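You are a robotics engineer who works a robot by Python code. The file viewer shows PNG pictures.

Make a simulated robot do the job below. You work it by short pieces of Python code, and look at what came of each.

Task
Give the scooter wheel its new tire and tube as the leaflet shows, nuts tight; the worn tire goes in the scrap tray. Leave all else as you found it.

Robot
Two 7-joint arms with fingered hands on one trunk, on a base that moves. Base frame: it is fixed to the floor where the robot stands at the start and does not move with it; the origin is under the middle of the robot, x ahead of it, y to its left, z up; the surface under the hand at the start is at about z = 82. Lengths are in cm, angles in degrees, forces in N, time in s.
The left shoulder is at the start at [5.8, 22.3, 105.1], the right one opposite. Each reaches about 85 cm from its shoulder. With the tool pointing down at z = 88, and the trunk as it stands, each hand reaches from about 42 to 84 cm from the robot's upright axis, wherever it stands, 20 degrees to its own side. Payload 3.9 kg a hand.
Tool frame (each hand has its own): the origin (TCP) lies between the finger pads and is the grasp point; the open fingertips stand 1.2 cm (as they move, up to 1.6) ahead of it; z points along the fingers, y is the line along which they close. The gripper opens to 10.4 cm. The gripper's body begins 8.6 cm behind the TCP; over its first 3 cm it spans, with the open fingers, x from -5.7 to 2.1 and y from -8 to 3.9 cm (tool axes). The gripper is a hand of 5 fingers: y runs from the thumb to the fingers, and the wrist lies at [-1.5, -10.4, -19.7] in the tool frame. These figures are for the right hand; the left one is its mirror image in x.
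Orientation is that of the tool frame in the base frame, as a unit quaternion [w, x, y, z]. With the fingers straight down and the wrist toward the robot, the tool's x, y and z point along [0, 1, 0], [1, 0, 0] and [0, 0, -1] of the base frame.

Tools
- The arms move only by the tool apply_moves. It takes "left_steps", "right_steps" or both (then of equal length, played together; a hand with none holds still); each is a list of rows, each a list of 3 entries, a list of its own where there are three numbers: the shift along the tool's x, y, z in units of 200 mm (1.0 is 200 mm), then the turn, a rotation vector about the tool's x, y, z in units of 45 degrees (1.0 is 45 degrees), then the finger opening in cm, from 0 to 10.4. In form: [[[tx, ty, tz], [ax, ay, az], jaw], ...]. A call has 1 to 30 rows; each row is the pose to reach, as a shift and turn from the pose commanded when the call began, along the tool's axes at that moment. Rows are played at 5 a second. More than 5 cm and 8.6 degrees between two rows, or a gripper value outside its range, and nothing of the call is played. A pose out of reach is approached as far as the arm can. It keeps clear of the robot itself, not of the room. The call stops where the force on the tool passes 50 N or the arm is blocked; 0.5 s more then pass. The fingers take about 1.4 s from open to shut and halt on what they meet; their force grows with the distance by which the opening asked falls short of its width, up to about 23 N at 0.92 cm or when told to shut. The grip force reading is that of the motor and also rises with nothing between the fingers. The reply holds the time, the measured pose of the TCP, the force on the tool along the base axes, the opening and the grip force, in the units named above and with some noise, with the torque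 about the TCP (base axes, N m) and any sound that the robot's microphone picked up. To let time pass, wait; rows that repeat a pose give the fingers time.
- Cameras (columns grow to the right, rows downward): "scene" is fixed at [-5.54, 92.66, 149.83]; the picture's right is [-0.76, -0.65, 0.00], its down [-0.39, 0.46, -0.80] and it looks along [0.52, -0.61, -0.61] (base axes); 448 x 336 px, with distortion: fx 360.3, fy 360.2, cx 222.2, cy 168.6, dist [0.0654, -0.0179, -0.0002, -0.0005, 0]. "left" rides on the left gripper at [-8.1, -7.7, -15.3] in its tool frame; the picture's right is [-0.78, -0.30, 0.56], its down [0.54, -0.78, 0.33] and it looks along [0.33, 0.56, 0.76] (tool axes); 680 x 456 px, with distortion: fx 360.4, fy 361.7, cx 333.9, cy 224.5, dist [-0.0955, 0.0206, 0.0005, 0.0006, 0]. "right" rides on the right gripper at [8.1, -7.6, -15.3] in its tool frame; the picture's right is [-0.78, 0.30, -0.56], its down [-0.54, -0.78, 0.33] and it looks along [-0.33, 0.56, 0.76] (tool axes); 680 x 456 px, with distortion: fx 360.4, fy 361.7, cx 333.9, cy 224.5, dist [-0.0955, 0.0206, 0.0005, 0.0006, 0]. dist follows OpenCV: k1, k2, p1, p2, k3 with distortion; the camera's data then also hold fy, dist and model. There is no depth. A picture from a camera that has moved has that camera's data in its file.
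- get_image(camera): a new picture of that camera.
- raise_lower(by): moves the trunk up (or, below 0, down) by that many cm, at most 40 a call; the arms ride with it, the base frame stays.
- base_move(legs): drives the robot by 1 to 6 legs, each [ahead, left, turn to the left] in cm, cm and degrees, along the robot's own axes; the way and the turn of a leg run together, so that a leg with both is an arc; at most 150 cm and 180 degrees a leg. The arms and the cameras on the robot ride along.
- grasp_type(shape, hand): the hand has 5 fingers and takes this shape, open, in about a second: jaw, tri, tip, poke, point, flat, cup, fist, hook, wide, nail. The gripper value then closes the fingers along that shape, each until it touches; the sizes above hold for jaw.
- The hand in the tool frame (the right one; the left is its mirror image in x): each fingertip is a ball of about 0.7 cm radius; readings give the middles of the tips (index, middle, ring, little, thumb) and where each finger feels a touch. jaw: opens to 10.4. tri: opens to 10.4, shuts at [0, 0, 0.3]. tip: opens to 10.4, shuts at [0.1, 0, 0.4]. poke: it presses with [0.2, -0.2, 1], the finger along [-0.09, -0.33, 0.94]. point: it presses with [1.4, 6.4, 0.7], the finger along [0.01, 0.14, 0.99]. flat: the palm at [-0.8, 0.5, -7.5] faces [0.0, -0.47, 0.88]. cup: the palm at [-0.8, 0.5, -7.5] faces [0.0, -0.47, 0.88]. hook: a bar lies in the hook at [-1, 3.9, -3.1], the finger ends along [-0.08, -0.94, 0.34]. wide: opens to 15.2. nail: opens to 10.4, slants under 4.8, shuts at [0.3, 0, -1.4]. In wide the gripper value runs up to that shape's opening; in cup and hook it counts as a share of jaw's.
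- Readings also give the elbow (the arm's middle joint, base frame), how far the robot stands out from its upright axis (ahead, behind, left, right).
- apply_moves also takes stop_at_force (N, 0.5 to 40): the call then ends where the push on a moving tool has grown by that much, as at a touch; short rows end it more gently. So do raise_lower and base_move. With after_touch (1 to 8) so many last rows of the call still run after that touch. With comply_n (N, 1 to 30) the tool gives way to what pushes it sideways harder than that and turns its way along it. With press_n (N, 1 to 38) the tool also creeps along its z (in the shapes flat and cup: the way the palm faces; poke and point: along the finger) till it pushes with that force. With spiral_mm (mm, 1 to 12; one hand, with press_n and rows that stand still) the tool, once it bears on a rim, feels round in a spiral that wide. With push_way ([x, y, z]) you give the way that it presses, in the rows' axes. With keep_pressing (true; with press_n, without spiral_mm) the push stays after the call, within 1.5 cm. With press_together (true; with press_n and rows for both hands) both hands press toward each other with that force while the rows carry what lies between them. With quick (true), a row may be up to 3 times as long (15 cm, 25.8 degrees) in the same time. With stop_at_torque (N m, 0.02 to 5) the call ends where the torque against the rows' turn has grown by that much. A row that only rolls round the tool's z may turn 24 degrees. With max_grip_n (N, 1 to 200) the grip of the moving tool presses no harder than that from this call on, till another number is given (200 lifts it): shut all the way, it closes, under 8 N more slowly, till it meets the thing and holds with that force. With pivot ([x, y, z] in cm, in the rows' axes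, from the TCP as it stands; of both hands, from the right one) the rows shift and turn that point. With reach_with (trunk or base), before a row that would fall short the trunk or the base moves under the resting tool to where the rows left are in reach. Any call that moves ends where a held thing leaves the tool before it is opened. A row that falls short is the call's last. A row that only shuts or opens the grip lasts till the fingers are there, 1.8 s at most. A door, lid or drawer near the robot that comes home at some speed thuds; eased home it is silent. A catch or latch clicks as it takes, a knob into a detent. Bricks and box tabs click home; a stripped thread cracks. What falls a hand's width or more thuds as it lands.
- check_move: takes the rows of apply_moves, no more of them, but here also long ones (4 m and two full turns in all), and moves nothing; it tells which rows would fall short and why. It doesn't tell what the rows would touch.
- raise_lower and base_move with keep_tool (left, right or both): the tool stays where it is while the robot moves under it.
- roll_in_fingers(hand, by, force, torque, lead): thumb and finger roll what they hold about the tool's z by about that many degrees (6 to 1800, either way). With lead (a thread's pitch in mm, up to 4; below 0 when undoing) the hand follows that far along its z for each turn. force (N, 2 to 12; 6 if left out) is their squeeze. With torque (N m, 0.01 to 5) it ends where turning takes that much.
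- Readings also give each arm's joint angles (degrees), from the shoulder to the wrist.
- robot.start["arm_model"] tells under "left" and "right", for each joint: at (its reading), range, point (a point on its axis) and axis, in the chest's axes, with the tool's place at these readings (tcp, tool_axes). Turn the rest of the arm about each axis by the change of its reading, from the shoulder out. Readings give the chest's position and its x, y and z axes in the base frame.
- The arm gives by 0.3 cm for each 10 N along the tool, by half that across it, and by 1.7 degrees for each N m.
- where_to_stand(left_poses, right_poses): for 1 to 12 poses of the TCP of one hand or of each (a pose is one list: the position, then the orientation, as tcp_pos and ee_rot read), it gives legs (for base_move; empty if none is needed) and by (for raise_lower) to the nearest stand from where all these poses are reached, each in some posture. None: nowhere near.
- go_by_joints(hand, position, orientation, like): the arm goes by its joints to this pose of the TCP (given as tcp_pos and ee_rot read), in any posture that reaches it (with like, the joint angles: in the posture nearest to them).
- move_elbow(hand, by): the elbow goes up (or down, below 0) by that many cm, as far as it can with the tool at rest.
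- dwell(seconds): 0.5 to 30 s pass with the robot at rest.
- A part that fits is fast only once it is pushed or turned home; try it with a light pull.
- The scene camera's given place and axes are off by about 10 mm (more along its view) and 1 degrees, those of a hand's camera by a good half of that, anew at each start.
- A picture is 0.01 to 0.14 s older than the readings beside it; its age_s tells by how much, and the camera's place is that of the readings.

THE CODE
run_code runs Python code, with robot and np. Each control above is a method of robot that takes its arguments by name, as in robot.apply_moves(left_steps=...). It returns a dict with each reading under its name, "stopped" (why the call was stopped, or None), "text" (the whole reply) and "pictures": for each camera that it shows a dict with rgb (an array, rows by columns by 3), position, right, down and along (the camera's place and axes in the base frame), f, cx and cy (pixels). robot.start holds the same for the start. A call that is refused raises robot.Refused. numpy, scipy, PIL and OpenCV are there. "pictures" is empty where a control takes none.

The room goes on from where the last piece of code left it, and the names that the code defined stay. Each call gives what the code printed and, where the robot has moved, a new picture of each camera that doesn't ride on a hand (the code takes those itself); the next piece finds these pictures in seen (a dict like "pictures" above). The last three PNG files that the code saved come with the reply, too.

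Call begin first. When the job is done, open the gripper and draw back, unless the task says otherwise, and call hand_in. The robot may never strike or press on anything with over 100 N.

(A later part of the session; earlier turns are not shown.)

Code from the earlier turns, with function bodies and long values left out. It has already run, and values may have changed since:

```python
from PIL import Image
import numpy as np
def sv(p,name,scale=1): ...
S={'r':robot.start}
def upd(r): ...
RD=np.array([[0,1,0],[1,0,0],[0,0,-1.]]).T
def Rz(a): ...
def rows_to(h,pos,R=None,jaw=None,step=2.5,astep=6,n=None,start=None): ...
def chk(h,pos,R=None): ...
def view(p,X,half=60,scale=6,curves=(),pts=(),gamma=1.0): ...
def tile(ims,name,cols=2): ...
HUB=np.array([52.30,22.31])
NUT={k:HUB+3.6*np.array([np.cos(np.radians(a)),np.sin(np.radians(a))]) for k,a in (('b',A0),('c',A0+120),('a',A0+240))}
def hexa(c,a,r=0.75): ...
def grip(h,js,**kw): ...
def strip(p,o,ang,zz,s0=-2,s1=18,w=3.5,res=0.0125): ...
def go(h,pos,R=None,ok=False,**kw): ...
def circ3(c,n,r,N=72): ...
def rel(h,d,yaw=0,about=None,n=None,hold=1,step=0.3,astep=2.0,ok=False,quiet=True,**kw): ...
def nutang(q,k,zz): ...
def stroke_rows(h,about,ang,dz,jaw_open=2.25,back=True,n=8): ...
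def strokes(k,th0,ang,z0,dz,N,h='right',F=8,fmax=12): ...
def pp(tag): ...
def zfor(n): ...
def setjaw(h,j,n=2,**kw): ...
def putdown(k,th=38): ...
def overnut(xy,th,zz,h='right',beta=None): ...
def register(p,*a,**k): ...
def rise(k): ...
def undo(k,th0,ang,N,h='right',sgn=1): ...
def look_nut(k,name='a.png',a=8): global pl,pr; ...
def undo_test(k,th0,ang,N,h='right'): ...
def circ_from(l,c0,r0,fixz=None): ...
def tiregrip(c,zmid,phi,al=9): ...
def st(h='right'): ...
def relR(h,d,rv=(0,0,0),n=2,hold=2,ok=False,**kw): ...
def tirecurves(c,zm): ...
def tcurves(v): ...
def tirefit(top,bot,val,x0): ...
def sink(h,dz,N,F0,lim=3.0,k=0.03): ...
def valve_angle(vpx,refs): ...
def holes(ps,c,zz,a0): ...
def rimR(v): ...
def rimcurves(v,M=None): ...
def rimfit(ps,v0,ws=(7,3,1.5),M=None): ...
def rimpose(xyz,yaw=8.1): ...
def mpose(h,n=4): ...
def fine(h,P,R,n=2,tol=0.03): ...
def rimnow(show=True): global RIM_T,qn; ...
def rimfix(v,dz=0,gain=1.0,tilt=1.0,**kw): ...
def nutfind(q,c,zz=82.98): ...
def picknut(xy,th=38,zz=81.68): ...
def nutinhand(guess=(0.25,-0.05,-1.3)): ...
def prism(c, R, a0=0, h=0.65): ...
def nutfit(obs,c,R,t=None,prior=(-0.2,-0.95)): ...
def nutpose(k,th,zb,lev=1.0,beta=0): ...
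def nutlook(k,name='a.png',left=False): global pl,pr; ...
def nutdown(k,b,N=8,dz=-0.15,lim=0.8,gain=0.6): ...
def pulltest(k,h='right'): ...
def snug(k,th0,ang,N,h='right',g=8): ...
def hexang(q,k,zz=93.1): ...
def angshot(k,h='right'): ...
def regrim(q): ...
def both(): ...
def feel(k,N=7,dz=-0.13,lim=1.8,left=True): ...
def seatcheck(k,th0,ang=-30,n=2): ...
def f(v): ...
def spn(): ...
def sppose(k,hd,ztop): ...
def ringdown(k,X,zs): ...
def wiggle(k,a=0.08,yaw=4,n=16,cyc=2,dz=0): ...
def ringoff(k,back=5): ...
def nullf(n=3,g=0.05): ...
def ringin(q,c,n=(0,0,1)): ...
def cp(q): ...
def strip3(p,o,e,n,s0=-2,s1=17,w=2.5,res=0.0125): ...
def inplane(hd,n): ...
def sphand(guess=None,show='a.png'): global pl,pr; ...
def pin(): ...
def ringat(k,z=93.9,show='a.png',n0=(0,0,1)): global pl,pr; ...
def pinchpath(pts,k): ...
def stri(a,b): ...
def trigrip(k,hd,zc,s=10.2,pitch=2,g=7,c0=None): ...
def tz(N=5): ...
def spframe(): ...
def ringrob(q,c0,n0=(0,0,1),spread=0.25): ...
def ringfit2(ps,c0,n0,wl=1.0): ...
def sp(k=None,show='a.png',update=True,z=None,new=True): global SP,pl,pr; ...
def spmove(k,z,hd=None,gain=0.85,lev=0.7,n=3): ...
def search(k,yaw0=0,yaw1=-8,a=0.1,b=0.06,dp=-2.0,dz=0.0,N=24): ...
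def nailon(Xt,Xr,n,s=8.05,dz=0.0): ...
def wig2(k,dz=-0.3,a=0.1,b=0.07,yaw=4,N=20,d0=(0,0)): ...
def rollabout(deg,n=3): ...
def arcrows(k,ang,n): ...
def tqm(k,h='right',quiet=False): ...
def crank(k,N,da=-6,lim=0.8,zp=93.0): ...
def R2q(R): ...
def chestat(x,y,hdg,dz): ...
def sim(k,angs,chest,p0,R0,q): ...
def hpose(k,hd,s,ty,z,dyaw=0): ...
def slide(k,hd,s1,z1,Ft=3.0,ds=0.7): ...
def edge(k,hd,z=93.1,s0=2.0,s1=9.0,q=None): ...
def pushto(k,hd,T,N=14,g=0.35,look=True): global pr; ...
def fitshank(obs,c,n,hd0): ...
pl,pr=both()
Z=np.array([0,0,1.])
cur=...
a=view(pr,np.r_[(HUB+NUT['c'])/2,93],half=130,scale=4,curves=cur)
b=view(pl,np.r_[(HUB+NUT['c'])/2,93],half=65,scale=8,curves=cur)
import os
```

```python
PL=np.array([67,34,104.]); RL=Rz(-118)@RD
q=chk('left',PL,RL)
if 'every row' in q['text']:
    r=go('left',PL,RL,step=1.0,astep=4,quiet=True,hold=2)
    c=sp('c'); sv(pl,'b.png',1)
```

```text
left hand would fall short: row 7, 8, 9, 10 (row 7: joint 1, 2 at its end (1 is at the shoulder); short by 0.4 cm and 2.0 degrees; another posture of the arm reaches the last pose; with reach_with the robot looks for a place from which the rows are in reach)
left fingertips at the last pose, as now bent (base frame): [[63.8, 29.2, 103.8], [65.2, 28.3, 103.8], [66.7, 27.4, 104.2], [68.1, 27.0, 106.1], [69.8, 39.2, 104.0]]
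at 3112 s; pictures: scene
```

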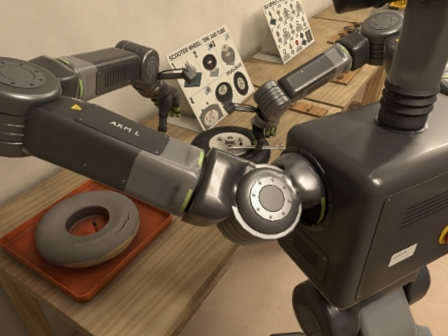

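```python
for P_,th in (([68,35,104.],-100),([68,35,104.],-92),([68,36,104.],-85),([66,36,104.],-78)):
    PL=np.array(P_); RL=Rz(th)@RD
    q=robot.check_move(left_steps=rows_to('left',PL,RL,None,n=10)); print(P_,th,q['text'][:120], (PL+RL@[-8.1,-7.7,-15.3]).round(1))
    if 'every row' in q['text']:
        r=go('left',PL,RL,step=1.0,astep=4,quiet=True,hold=2)
        c=sp('c'); sv(pl,'b.png',1); break
```

```text
[68, 35, 104.0] -100 left hand would fall short: row 8, 9, 10 (row 8: joint 1, 2 at its end (1 is at the shoulder); short by 0.5 cm and 1.0 d [ 61.4  44.  119.3]
[68, 35, 104.0] -92 left hand would fall short: row 9, 10 (row 9: joint 1, 2 at its end (1 is at the shoulder); short by 1.2 cm and 2.0 degr [ 60.2  43.  119.3]
[68, 36, 104.0] -85 left hand would fall short: row 10 (row 10: joint 1, 2 at its end (1 is at the shoulder); short by 1.4 cm and 2.0 degree [ 59.3  43.  119.3]
[66, 36, 104.0] -78 every row is in reach
left fingertips at the last pose, as now bent (base frame): [[66.6, 30.2, 103.9], [68.3, 30.5, 103 [ 56.5  41.8 119.3]
off [-0.01  0.  ] z 93.87 hd -140.1 pitch 0.1 roll -0.5 | tool [ 8.12  0.12 -1.26] [-0.   -0.06] sc 22.6 pin 93.55 w 0.67 F [1.26, 1.48, -0.87] [-0.75, -0.64]
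at 3116 s; pictures: scene, a.png, b.png
```

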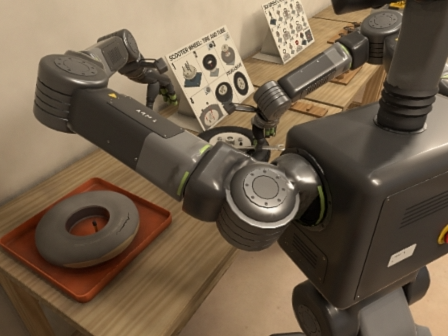

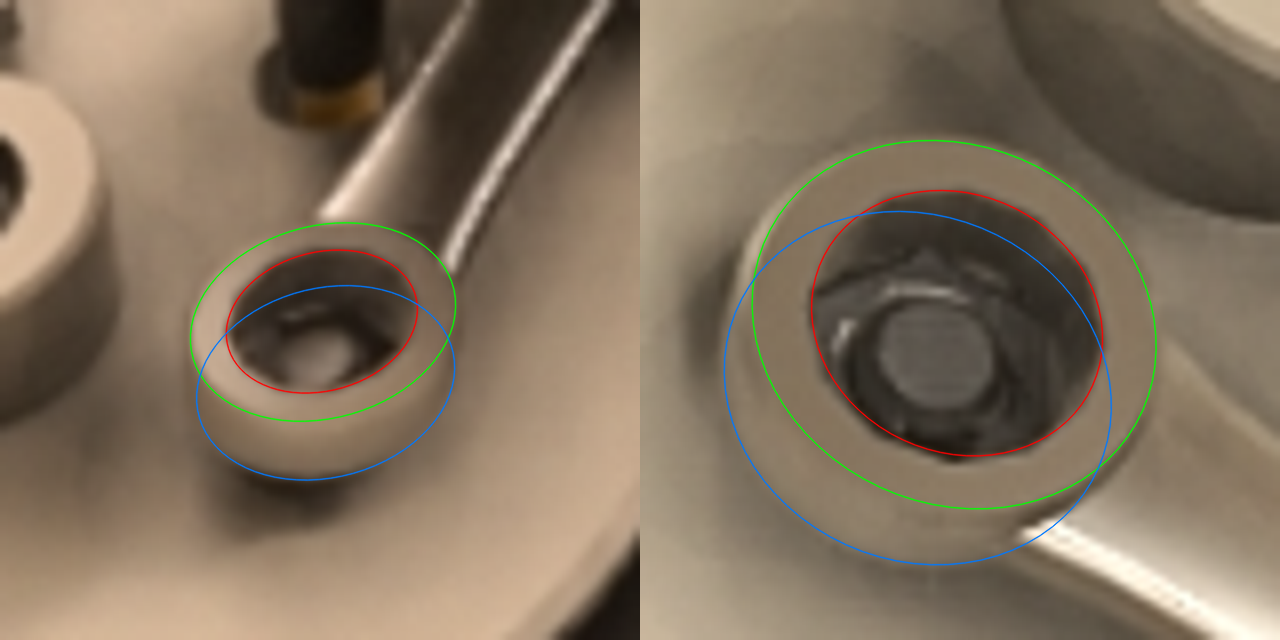

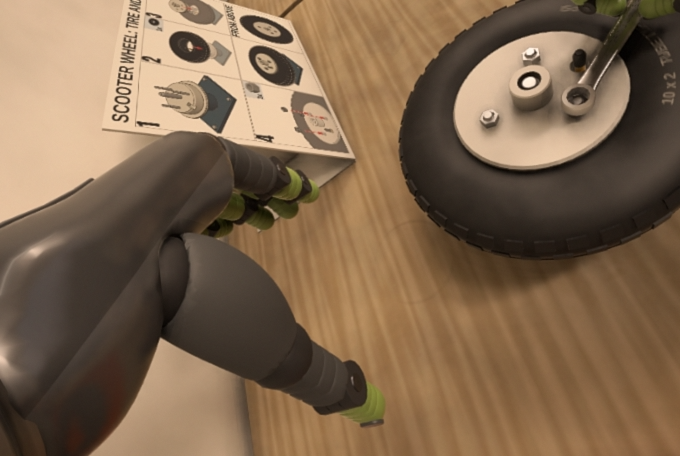

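```python
rel('right',[0.05,0.06,0],n=1,hold=3); print(S['r']['right_mean force'])
wig2('c',dz=-0.3,a=0.06,b=0.06,yaw=3,N=18); c=sp('c')
```

```text
[-0.09, -0.28, -0.86]
off [ 0.05 -0.01] z 93.74 hd -140.7 pitch 0.5 roll 4.2 | tool [ 8.19  0.19 -1.38] [-0.01  0.02] sc 24.7 pin 93.32 w 0.76 F [0.12, -0.21, -0.3] [-0.76, -0.66]
at 3122 s; pictures: scene, a.png
```

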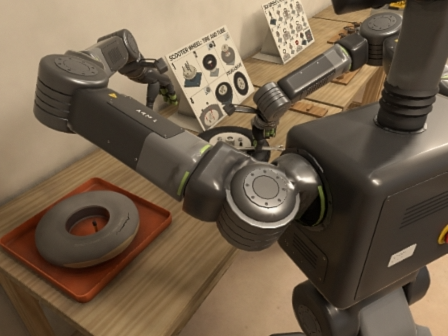

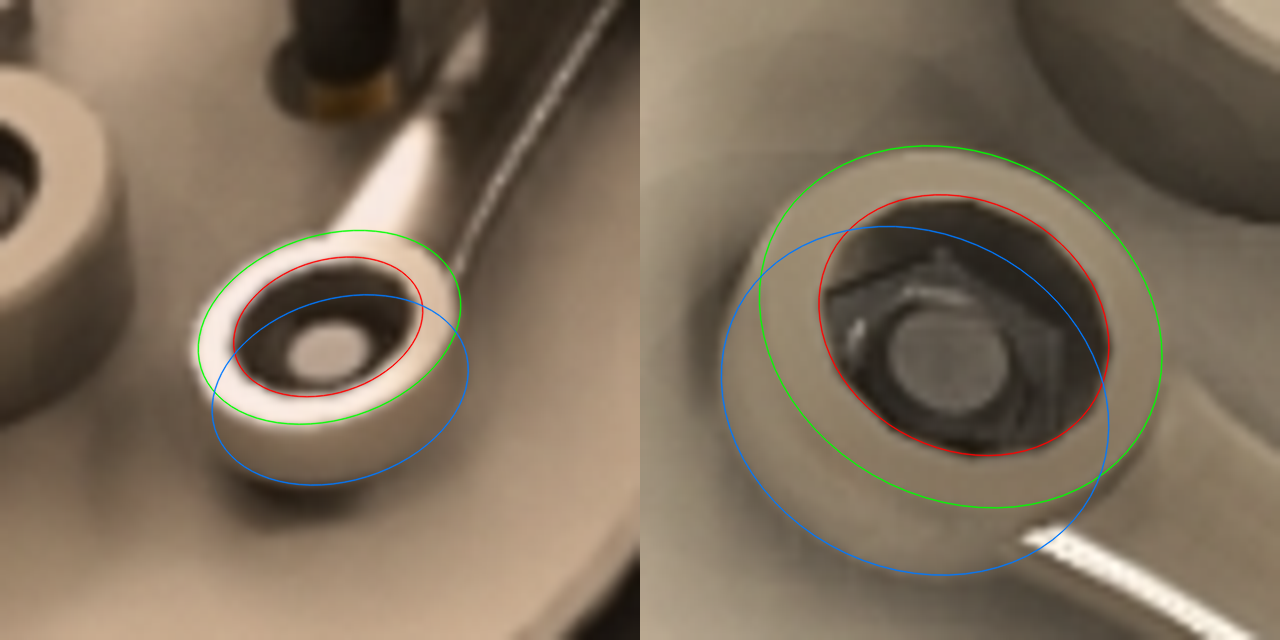

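```python
rollabout(3.5); print(S['r']['right_mean force'])
wig2('c',dz=-0.15,a=0.06,b=0.07,yaw=3,N=18); c=sp('c')
```

```text
[-0.12, -0.52, -0.13]
off [ 0.02 -0.02] z 93.49 hd -140.3 pitch 0.4 roll -3.6 | tool [ 8.06  0.16 -1.31] [-0.01 -0.06] sc 21.8 pin 93.16 w 0.76 F [0.23, -0.43, -0.74] [-0.82, -0.66]
at 3128 s; pictures: scene, a.png
```

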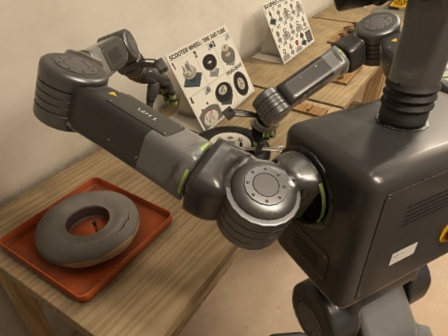

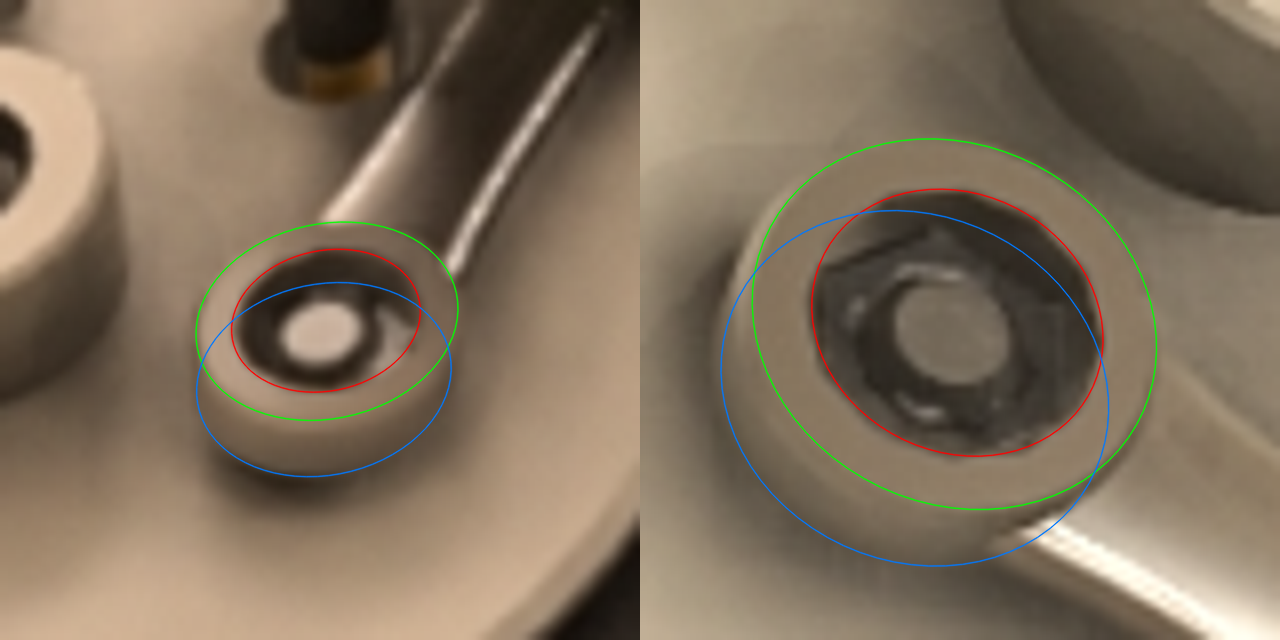

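```python
r=grip('right',[0,0],max_grip_n=5)
for i in range(6):
    r=rel('right',[0,0,-0.1],n=1,hold=3); F=S['r']['right_mean force']; print(pin()[2].round(2),F,S['r']['right_gripper_width'],S['r'].get('right_touch'))
    if F[2]>2.5: break
c=sp('c')
```

```text
right t 3128.4 pos [43.97, 19.89, 92.23] q [0.004, 0.935, 0.353, -0.002] F [-0.6, 0.4, -1.1] T [0.0, 0.04, 0.01] w 0.77 gf 5.4 stop None
   >> left_mean force: [-0.21, 0.25, -0.18]
   >> right_mean force: [-0.47, -0.04, -0.66]
   >> right_touch: [[-0.03, 0.42, -0.81], -, -, -, [-0.02, -0.77, -0.67]]
   >> right joints allow a turn about the tool's z of: [70.0, -80.0]
   tips [[0.4, 0.92, -1.37], [-1.0, -0.25, -5.91], [-2.47, -0.42, -6.61], [-3.73, -0.52, -7.03], [0.36, -1.25, -1.39]]
93.11 [-0.22, 0.0, -0.66] 0.79 [[-0.1, 0.47, -0.77], None, None, None, [0.0, -0.73, -0.69]]
92.99 [-0.33, -0.34, -0.72] 0.79 [[0.0, 0.46, -0.74], None, None, None, [0.04, -0.81, -0.64]]
92.66 [-0.38, -0.18, -0.04] 0.79 [[0.03, 0.49, -0.82], None, None, None, [-0.05, -0.81, -0.72]]
92.65 [0.21, -0.56, 0.01] 0.8 [[0.0, 0.53, -0.75], None, None, None, [0.05, -0.84, -0.69]]
92.62 [-0.28, -0.92, 1.98] 0.83 [[-0.01, 0.59, -0.78], None, None, None, [-0.02, -0.72, -0.69]]
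92.75 [-0.57, -0.14, 4.14] 0.88 [[-0.08, 0.57, -0.79], None, None, None, [0.03, -0.69, -0.68]]
off [ 0.02 -0.04] z 93.37 hd -141.0 pitch 0.4 roll 0.7 | tool [ 8.07  0.25 -1.57] [-0.01  0.02] sc 22.2 pin 92.75 w 0.88 F [-0.75, -0.3, 4.31] [-0.78, -0.67]
at 3134 s; pictures: scene, a.png
```

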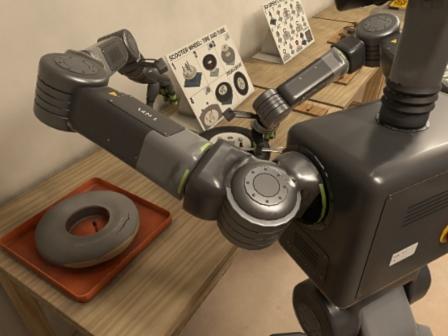

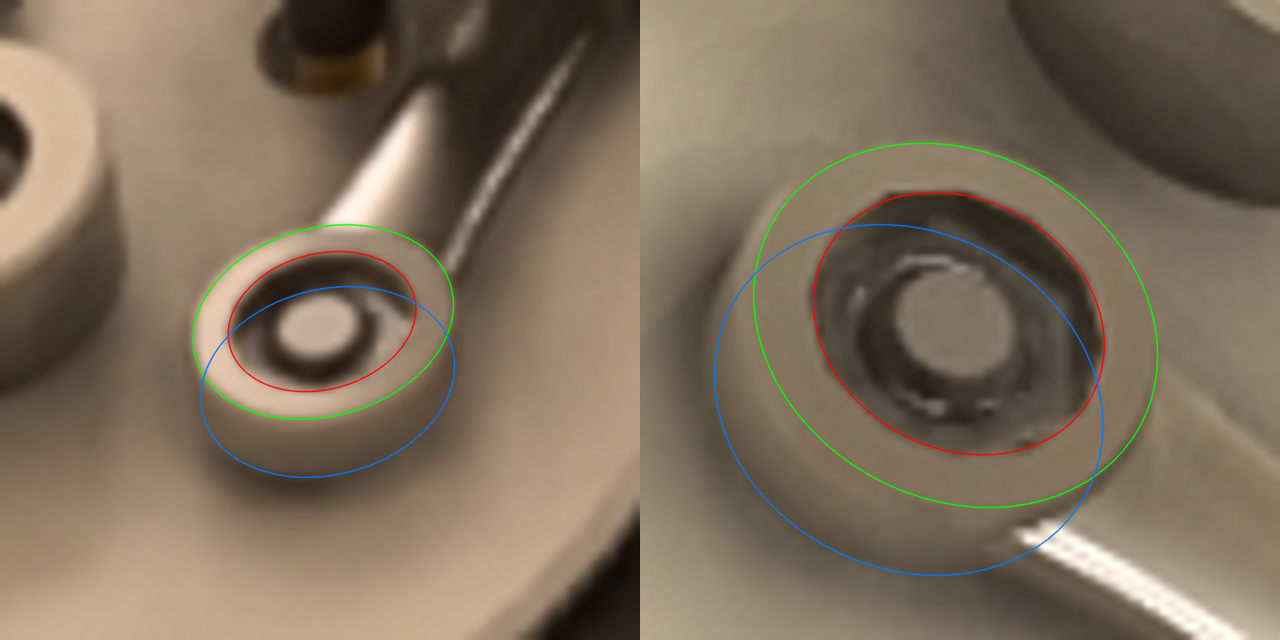

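```python
r=setjaw('right',1.7,n=4); st(); print(S['r'].get('right_touch'))
for i in range(5):
    F=S['r']['right_mean force']
    if F[2]>2.2: break
    r=rel('right',[0,0,-0.08],n=1,hold=3); print(pin()[2].round(2),S['r']['right_mean force'],S['r'].get('right_touch'))
r=grip('right',[0,0,0,0],max_grip_n=5); r=upd(robot.dwell(seconds=0.5)); st(); print(S['r'].get('right_touch'))
c=sp('c')
```

```text
[43.93 19.96 91.83] F [-0.19, 0.04, -0.17] Ttool [-0.02 -0.01 -0.02] w 1.64 gf 0.1 tipz [-1.3, -4.82, -5.58, -6.14, -1.56]
None
92.59 [0.23, -0.24, 2.64] [[0.58, 1.12, -0.67], None, None, None, [0.18, -1.55, -0.74]]
right t 3139.1 pos [44.11, 19.96, 91.63] q [0.003, 0.936, 0.353, 0.0] F [-0.4, -0.8, 2.9] T [0.0, 0.01, 0.01] w 1.05 gf 5.0 stop None
   >> left_mean force: [-0.01, 0.24, -0.06]
   >> right_mean force: [0.34, -1.15, 2.91]
   >> right_touch: [[0.24, 0.75, -0.86], -, -, -, [0.15, -0.76, -1.17]]
   >> right joints allow a turn about the tool's z of: [70.0, -80.0]
   tips [[0.33, 1.06, -1.42], [-0.77, -0.35, -5.27], [-2.43, -0.71, -6.17], [-3.62, -0.85, -6.7], [0.28, -1.33, -1.58]]
[44.11 19.97 91.64] F [0.56, -0.87, 2.47] Ttool [ 0.    0.03 -0.05] w 1.04 gf 5.0 tipz [-1.42, -5.67, -6.32, -6.89, -1.58]
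[[0.13, 0.74, -0.87], None, None, None, [0.23, -0.82, -1.15]]
off [ 0.03 -0.  ] z 93.43 hd -140.9 pitch 0.3 roll 2.0 | tool [ 7.98  0.23 -1.82] [-0.01  0.04] sc 23.2 pin 92.56 w 1.04 F [0.7, -1.04, 2.71] [-0.84, -1.13]
at 3140 s; pictures: scene, a.png
```

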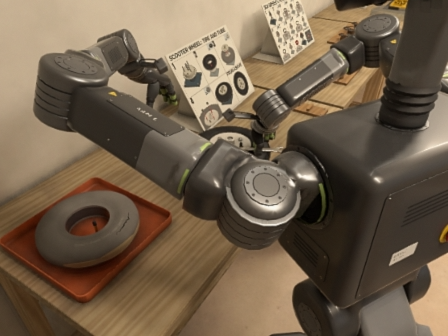

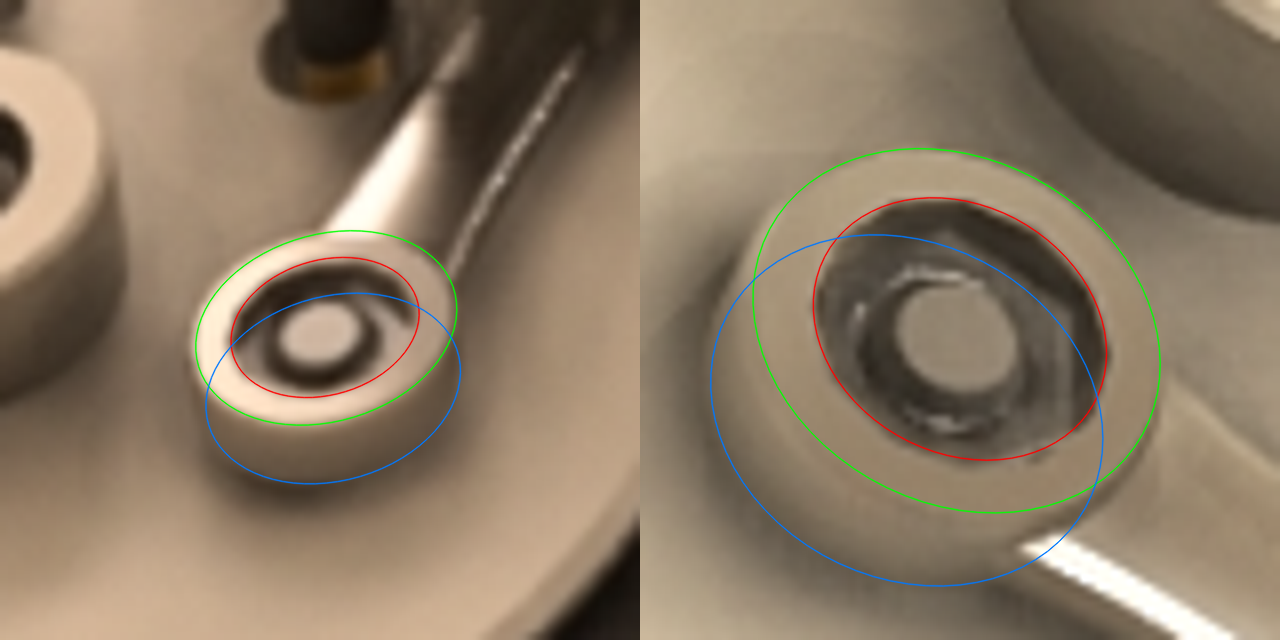

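```python
r=go('left',np.array([67,43,107.]),Rz(-78)@RD,step=1.0,astep=4,quiet=True,hold=1)
r=rel('right',[0,0,0.22],n=2,hold=2)
r=grip('right',[0,0,0],max_grip_n=9); r=upd(robot.dwell(seconds=0.5))
t=crank('c',7,da=-6,lim=0.6,zp=92.82)
c=sp('c',z=93.45)
```

```text
right t 3143.6 pos [44.05, 20.01, 91.72] q [0.004, 0.936, 0.353, -0.001] F [0.4, -0.2, 0.3] T [0.03, 0.0, 0.02] w 0.85 gf 5.2 stop None
   >> left_mean force: [-0.07, -0.16, 0.12]
   >> right_mean force: [-0.16, -0.47, -0.01]
   >> right_touch: [[0.04, 0.43, -0.85], -, -, -, [0.09, -0.81, -0.84]]
   >> right joints allow a turn about the tool's z of: [70.0, -80.0]
   tips [[0.43, 0.99, -1.43], [-0.8, -0.24, -5.52], [-2.49, -0.61, -6.22], [-3.72, -0.58, -6.79], [0.21, -1.36, -1.49]]
hd -139.6 tq 0.08 Fr 0.4 Fz 0.6 Tz -0.04 pin 92.64 w 0.85 gf 4.7 [-0.84, -0.9] []
hd -145.8 tq 0.05 Fr -0.6 Fz -0.4 Tz -0.03 pin 92.57 w 0.81 gf 9.0 [-0.79, -0.9] []
hd -151.1 tq 0.06 Fr -0.7 Fz -0.2 Tz -0.01 pin 92.72 w 0.81 gf 9.1 [-0.9, -0.87] []
hd -157.4 tq 0.10 Fr -2.5 Fz -0.2 Tz 0.01 pin 92.80 w 0.82 gf 8.8 [-0.81, -0.93] []
hd -164.1 tq 0.09 Fr 0.9 Fz 0.1 Tz -0.01 pin 92.85 w 0.81 gf 9.0 [-0.85, -0.79] []
hd -169.7 tq 0.10 Fr 1.0 Fz -0.2 Tz -0.02 pin 92.92 w 0.81 gf 8.5 [-0.73, -0.77] []
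hd -175.3 tq 0.16 Fr 0.1 Fz 0.3 Tz -0.01 pin 92.89 w 0.82 gf 8.8 [-0.84, -0.94] []
hd 178.1 tq 0.15 Fr -0.8 Fz 0.2 Tz -0.01 pin 92.78 w 0.82 gf 9.8 [-0.85, -0.95] []
off [ 0.05 -0.  ] z 93.46 hd 177.6 pitch -0.7 roll 1.0 | tool [ 8.04  0.2  -1.63] [0.01 0.02] sc 26.3 pin 92.78 w 0.82 F [-0.07, -1.88, 0.29] [-0.8, -0.91]
at 3154 s; pictures: scene, a.png
```

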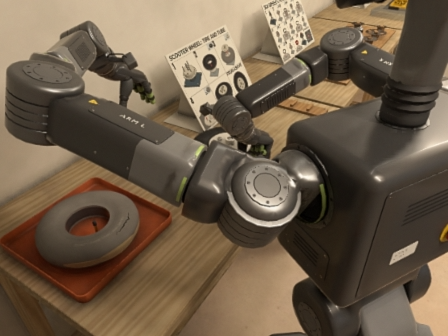

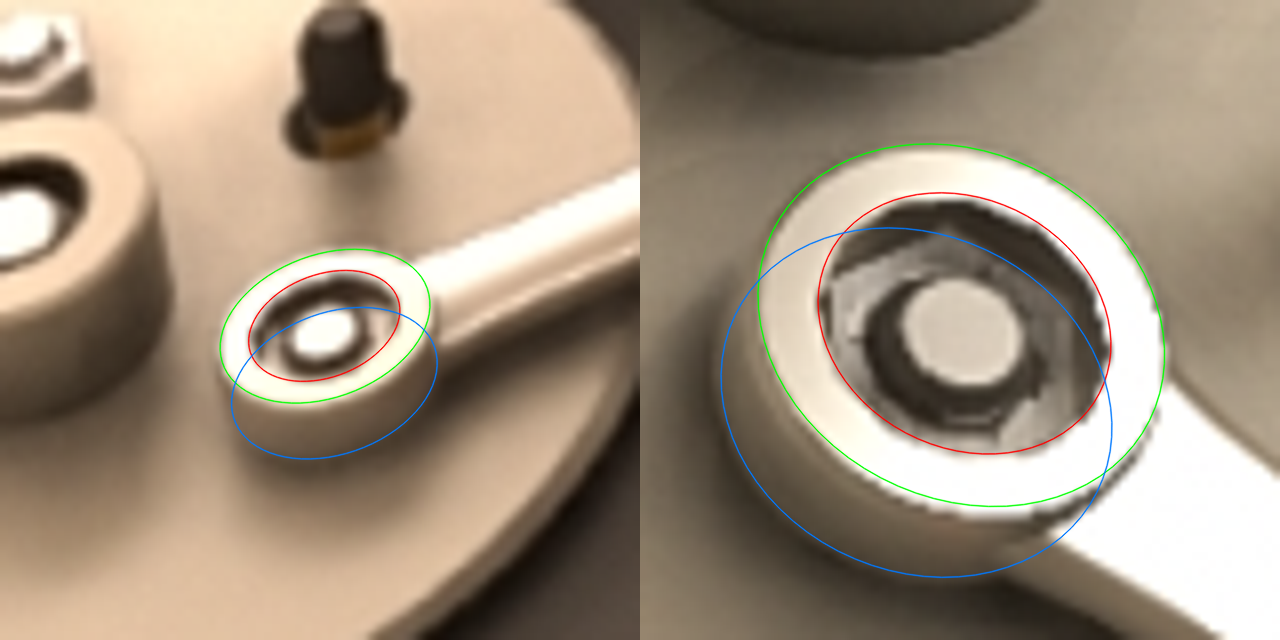

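```python
q=robot.check_move(right_steps=arcrows('c',-48,16)); print(q['text'][:260]); print(S['r']['right_joint angles'],S['r']['right_elbow'])
t=crank('c',4,da=-6,lim=0.6,zp=92.85)
q=robot.check_move(right_steps=arcrows('c',-24,12)); print(q['text'][:260]); print(S['r']['right_joint angles'],S['r']['right_elbow'])
```

```text
right hand would fall short: row 14, 15, 16 (row 14: the arm would meet the robot's body; short by 0.4 cm and 3.0 degrees; another posture of the arm reaches the last pose; with reach_with the robot looks for a place from which the rows are in reach)
right fin
[97.3, 2.4, -108.5, 94.8, 81.7, -106.6, 160.0] [28.34, 9.74, 121.39]
hd 178.2 tq 0.15 Fr 0.0 Fz 0.3 Tz -0.01 pin 92.78 w 0.82 gf 8.7 [-0.8, -0.91] []
hd 173.3 tq 0.16 Fr -0.8 Fz 0.4 Tz -0.01 pin 92.73 w 0.82 gf 9.2 [-0.82, -0.87] []
hd 166.5 tq 0.21 Fr -1.2 Fz -0.1 Tz 0.01 pin 92.85 w 0.82 gf 8.8 [-0.75, -0.91] []
hd 160.6 tq 0.27 Fr 0.3 Fz 0.7 Tz -0.02 pin 92.79 w 0.81 gf 8.9 [-0.81, -0.84] []
hd 154.9 tq 0.20 Fr -1.0 Fz 0.2 Tz -0.01 pin 92.81 w 0.82 gf 8.8 [-0.78, -0.83] []
right hand would fall short: row 9, 10, 11, 12 (row 9: the arm would meet the robot's body; short by 0.4 cm and 3.0 degrees; another posture of the arm reaches the last pose; with reach_with the robot looks for a place from which the rows are in reach)
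right f
[107.0, -11.2, -122.1, 78.5, 109.5, -97.4, 173.0] [29.45, 17.16, 125.89]
at 3159 s; pictures: scene
```

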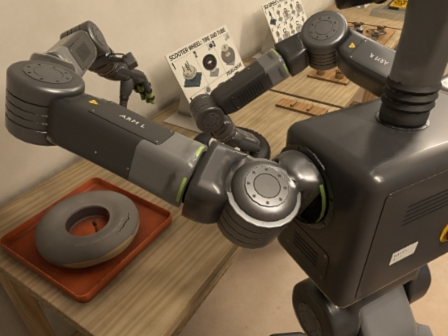

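```python
r=rel('right',[0,0,0],yaw=6.5,about=NUT['c'],astep=2,hold=3); tqm('c'); nullf()
c=sp('c',z=93.45,show=None)
def tipstep(k,dz,dp,dr=0):
    t,Fr,e=tqm(k,quiet=True); v=e*(dr+np.clip(Fr*0.04,-.08,.08)*(abs(Fr)>0.6))
    pinchpath([(v[0]*i/3,v[1]*i/3,dz*i/3,(0,1.0,-1.0,0)[i],dp*i/3) for i in (1,2,3)]+[(v[0],v[1],dz,0,dp)]*3,k); tqm(k)
for i in range(3): tipstep('c',-0.18,2.0,-0.02)
c=sp('c',z=93.7)
```

```text
hd 161.1 tq -0.01 Fr -0.4 Fz -0.2 Tz 0.02 pin 92.77 w 0.74 gf 9.4 [-0.77, -0.92] []
F [0.41, -0.04, -0.18]
off [0.07 0.01] z 93.59 hd 160.9 pitch -2.9 roll 2.6 | tool [ 7.97  0.05 -1.71] [0.06 0.05] sc 26.8 pin 92.76 w 0.74 F [-0.43, 0.4, -0.99] [-0.87, -0.92]
hd 160.4 tq -0.02 Fr 0.7 Fz -0.2 Tz -0.01 pin 92.69 w 0.74 gf 8.8 [-0.73, -0.87] []
hd 159.7 tq -0.05 Fr -0.9 Fz 0.7 Tz 0.02 pin 92.63 w 0.75 gf 9.7 [-0.81, -0.89] []
hd 159.9 tq -0.02 Fr 0.8 Fz 0.7 Tz 0.01 pin 92.30 w 0.74 gf 8.7 [-0.9, -0.86] []
off [-0.22 -0.2 ] z 94.25 hd 157.5 pitch 7.7 roll 3.1 | tool [ 7.9   0.48 -2.04] [-0.03  0.05] sc 24.6 pin 92.31 w 0.74 F [-0.83, 1.02, 0.68] [-0.88, -0.89]
at 3166 s; pictures: scene, a.png
```

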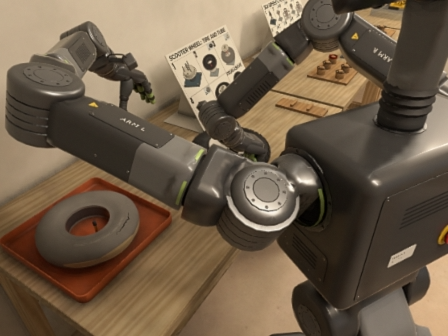

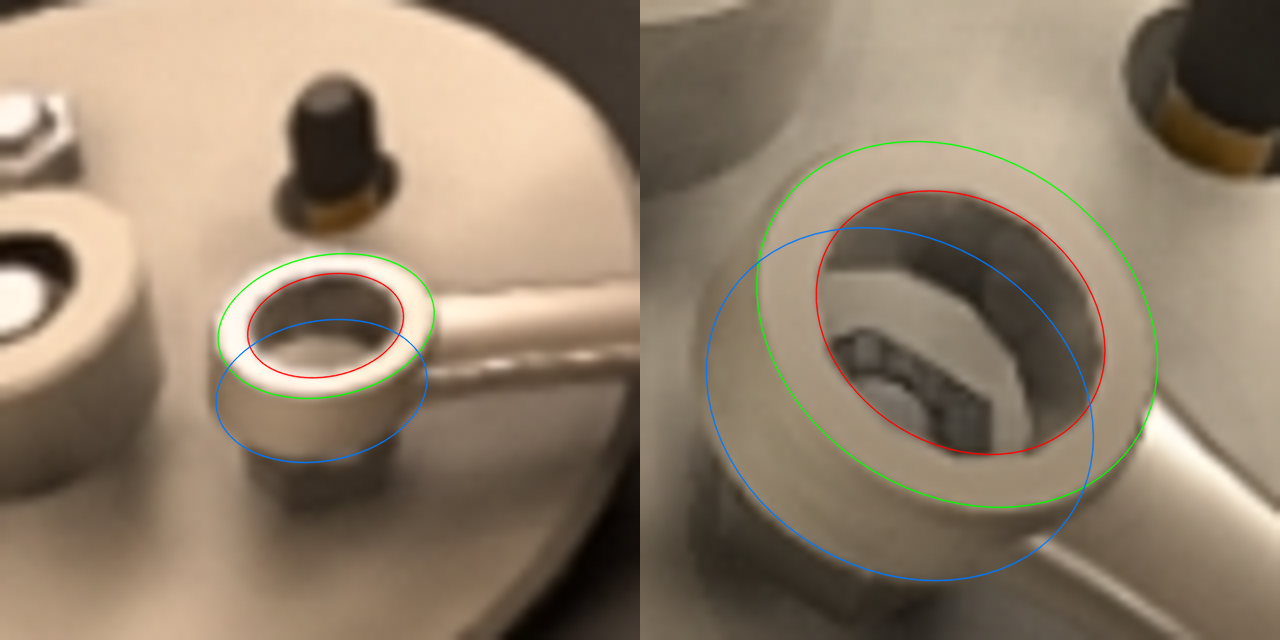

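```python
pinchpath([(0,0,0.12*i,3.0*i,0) for i in range(1,6)]+[(0,0,0.6+0.3*i,15+2*i,-0.5*i) for i in range(1,6)]+[(0,0,2.1,25,-2.5)]*3,'c'); tqm('c')
c=sp('c',z=94.8); print(hexang(pr,'c'),hexang(pl,'c'))
```

```text
hd -175.1 tq -0.01 Fr 0.3 Fz -0.8 Tz 0.00 pin 94.34 w 0.6 gf 9.4 [-0.82, -0.89] []
off [ 0.07 -0.16] z 94.86 hd -175.9 pitch 1.3 roll 2.7 | tool [ 7.93  0.26 -0.97] [0.04 0.06] sc 17.6 pin 94.34 w 0.6 F [-0.01, 0.0, -0.78] [-0.81, -0.95]
43.5 39.0
at 3169 s; pictures: scene, a.png
```

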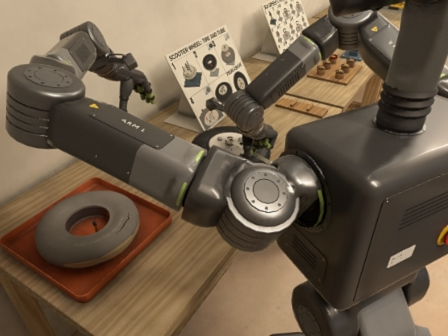

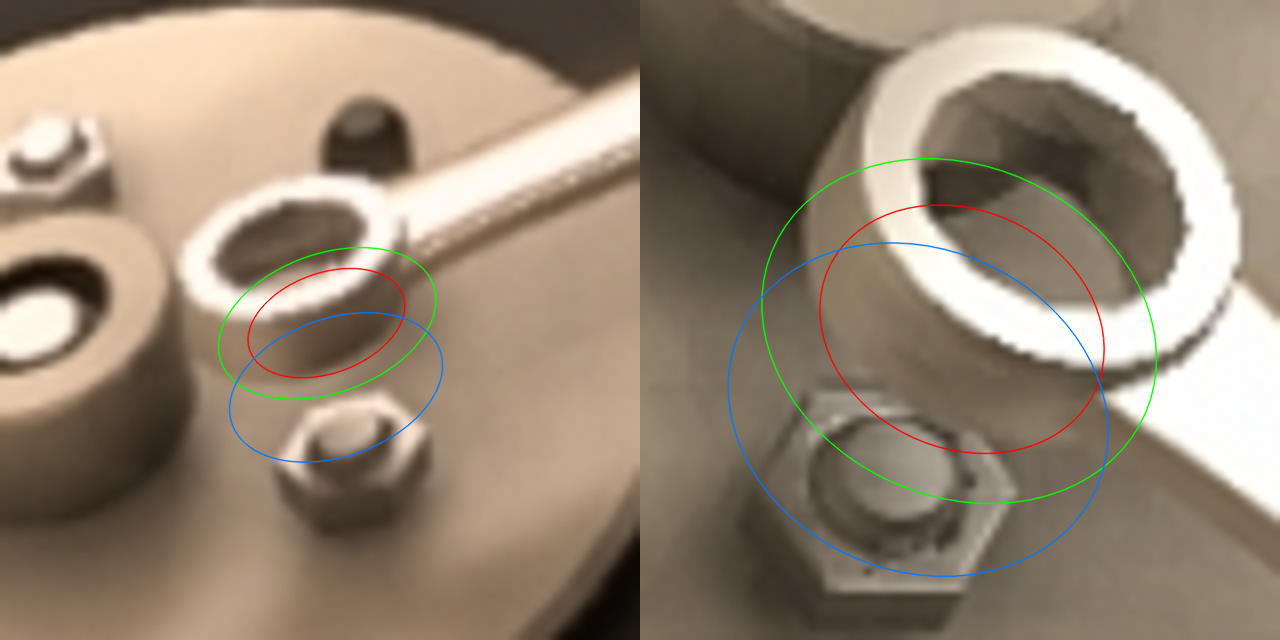

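```python
tp,tR=pr['tcp']; SP={'c':tR.T@(np.r_[NUT['c']+[0,-0.5],95.7]-tp),'n':tR.T@np.array([-0.1,-0.15,1])}
c=sp('c',new=False); print(S['r']['right_touch'],S['r']['right_fingertips'])
tile([view(pr,pin(),half=80,scale=6)],'b.png',cols=1)
```

```text
off [ 0.12 -0.82] z 95.44 hd 179.3 pitch 3.5 roll 6.8 | tool [ 7.94  0.92 -1.54] [-0.02  0.12] sc 26.8 pin 94.34 w 0.6 F [-0.01, 0.0, -0.78] [-0.81, -0.95]
[[0.06, 0.52, -0.81], None, None, None, [0.21, -0.89, -0.95]] [[0.28, 0.94, -1.33], [-0.8, -0.17, -5.78], [-2.53, -0.39, -6.47], [-3.73, -0.47, -6.98], [0.34, -1.22, -1.48]]
at 3169 s; pictures: a.png, b.png
```

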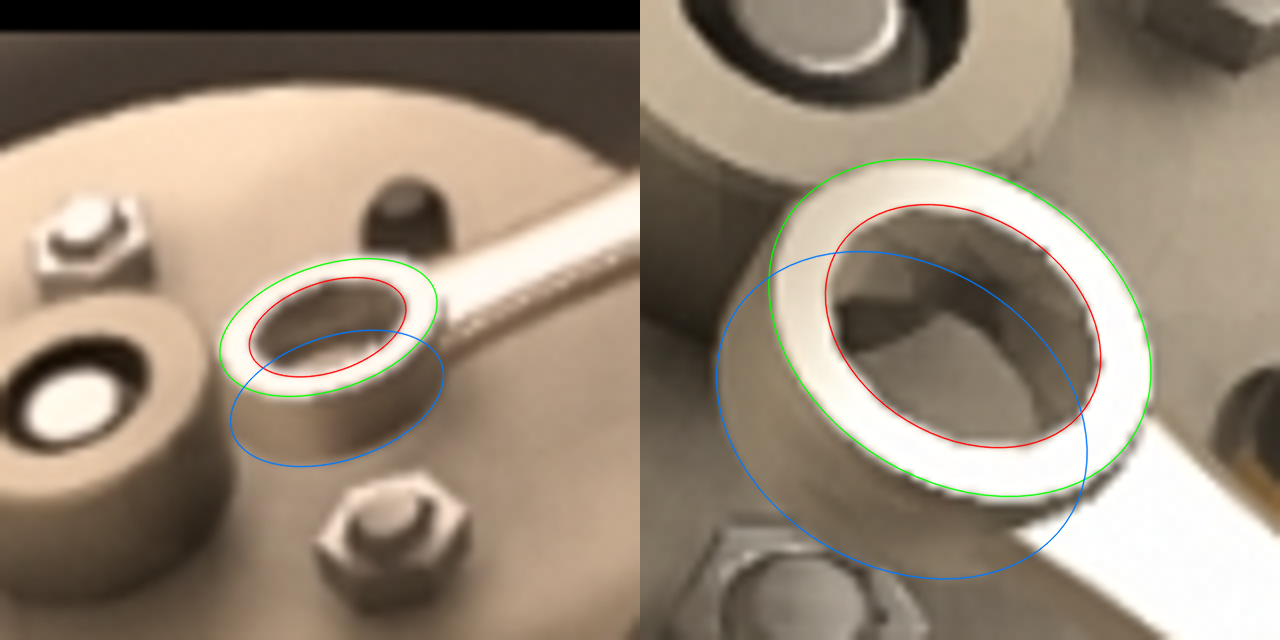

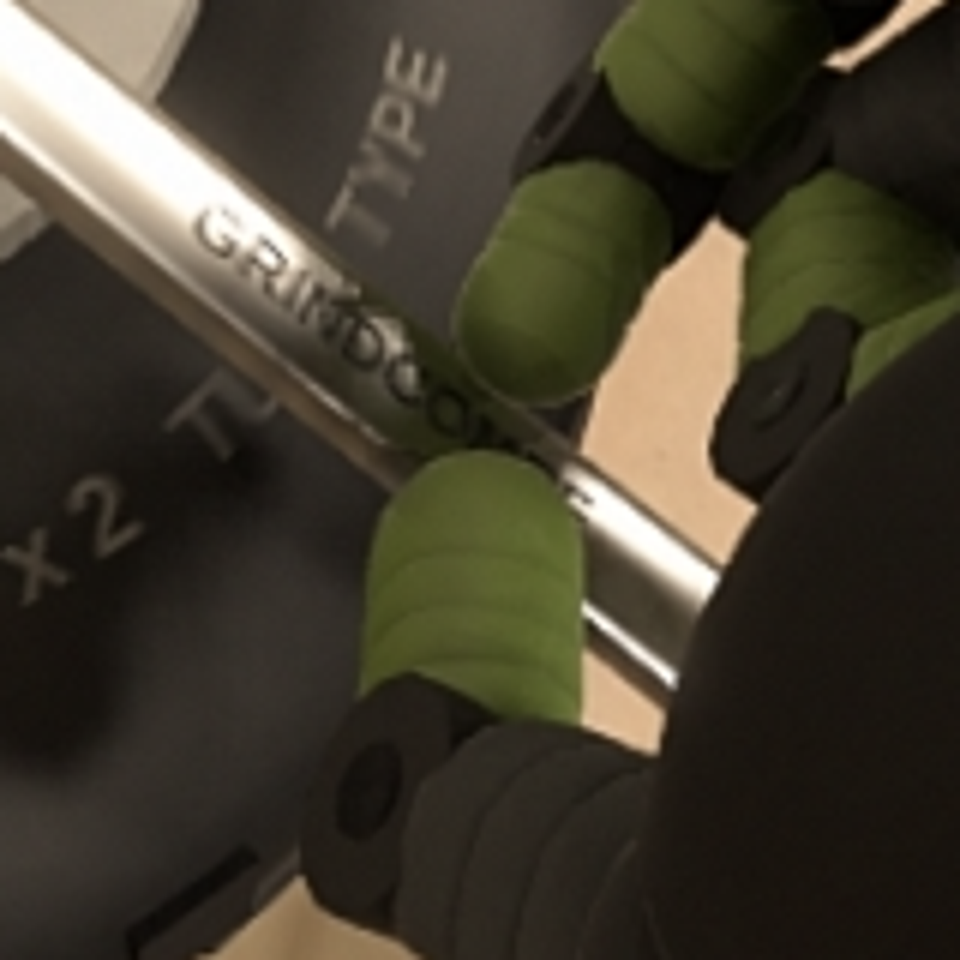

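```python
spmove('c',94.9,hd=205,gain=1.0,lev=0.5,n=12); c=sp('c',show=None)
h0=S['ring'][2]; spmove('c',94.5,hd=h0+((221.5-h0+180)%360-180),gain=0.9,lev=0.5,n=8); c=sp('c'); print(hexang(pr,'c'),hexang(pl,'c'))
```

```text
off [-0.63  0.95] z 94.78 hd -147.6 pitch 2.1 roll 2.5 | tool [ 7.92 -0.06 -1.38] [-0.02  0.1 ] sc 23.3 pin 94.22 w 0.55 F [-0.18, -0.35, -0.95] [-0.75, -0.73]
off [ 0.26 -0.14] z 94.52 hd -140.8 pitch 1.7 roll 1.2 | tool [ 7.98  0.35 -1.33] [-0.03  0.09] sc 25.9 pin 94.12 w 0.55 F [-0.13, -0.13, -0.49] [-0.74, -0.76]
36.0 51.0
at 3175 s; pictures: scene, a.png
```

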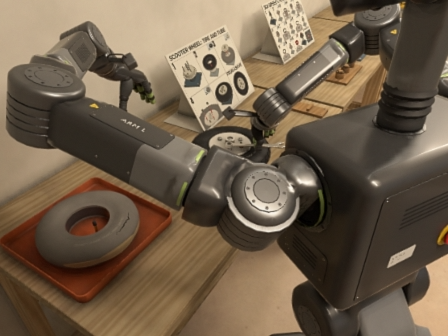

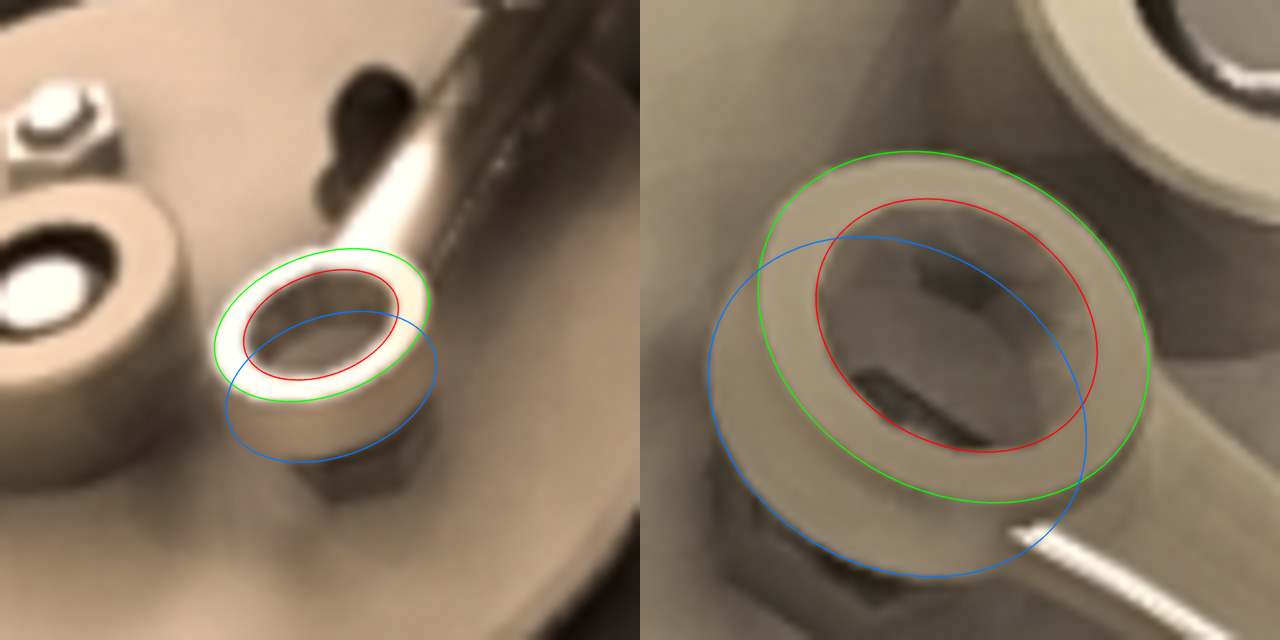

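```python
spmove('c',94.15,hd=-139,gain=0.75,lev=0.3,n=4); c=sp('c',show=None)
spmove('c',93.85,hd=-139,gain=0.75,lev=0,n=3); c=sp('c')
```

```text
off [ 0.   -0.13] z 94.06 hd -138.6 pitch 0.8 roll 0.5 | tool [ 7.94  0.27 -1.46] [-0.03  0.08] sc 26.7 pin 93.61 w 0.55 F [0.15, 0.08, -0.47] [-0.69, -0.75]
right t 3179.5 pos [44.16, 19.92, 92.69] q [0.037, 0.929, 0.367, 0.005] F [0.1, 0.8, 0.8] T [-0.04, -0.01, -0.03] w 0.0 gf 9.4 stop stopped in row 6 (right hand): the held thing left the tool; the commanded pose is now the measured one
   >> left_mean force: [0.07, 0.14, -0.35]
   >> right_mean force: [-0.08, -0.03, -0.46]
   >> right joints allow a turn about the tool's z of: [70.0, -80.0]
   >> stopped in row 6 (right hand): the held thing left the tool; the commanded pose is now the measured one
Traceback (most recent call last):
  File "code274", line 2, in <module>
    spmove('c',93.85,hd=-139,gain=0.75,lev=0,n=3); c=sp('c')
    ~~~~~~^^^^^^^^^^^^^^^^^^^^^^^^^^^^^^^^^^^^^^^
  File "code212", line 11, in spmove
    if r['stopped']: brief(r,'right'); raise Stop(r['stopped'])
                                       ^^^^^^^^^^^^^^^^^^^^^^^^
Stop: stopped in row 6 (right hand): the held thing left the tool; the commanded pose is now the measured one
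at 3179 s; pictures: scene
```

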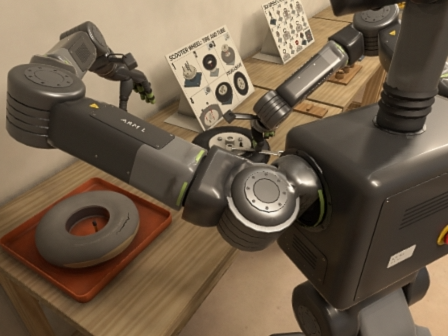

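```python
r=rel('right',[0,0,0.5],n=2,hold=0); r=setjaw('right',2.4,n=3)
pl,pr=both()
c,n,sc_=ringfit2([pl,pr],np.r_[NUT['c'],93.8],[0,0,1.]); print(c[:2]-NUT['c'],c[2],n,sc_, edge('c',-139))
tile([view(q,c,half=40,scale=8,curves=[circ3(c,n,0.735),circ3(c,n,1.02),circ3(c-0.9*n,n,1.02)]) for q in (pl,pr)],'a.png')
tile([strip(q,NUT['c'],-139,93.1,s0=-2,s1=16,w=2.2) for q in (pr,pl)],'b.png',cols=1)
```

```text
[-0.013 -0.108] 93.9218273960432 [-0.06  -0.068  0.996] 24.229962142766034 -138.40000000000003
at 3182 s; pictures: scene, a.png, b.png
```

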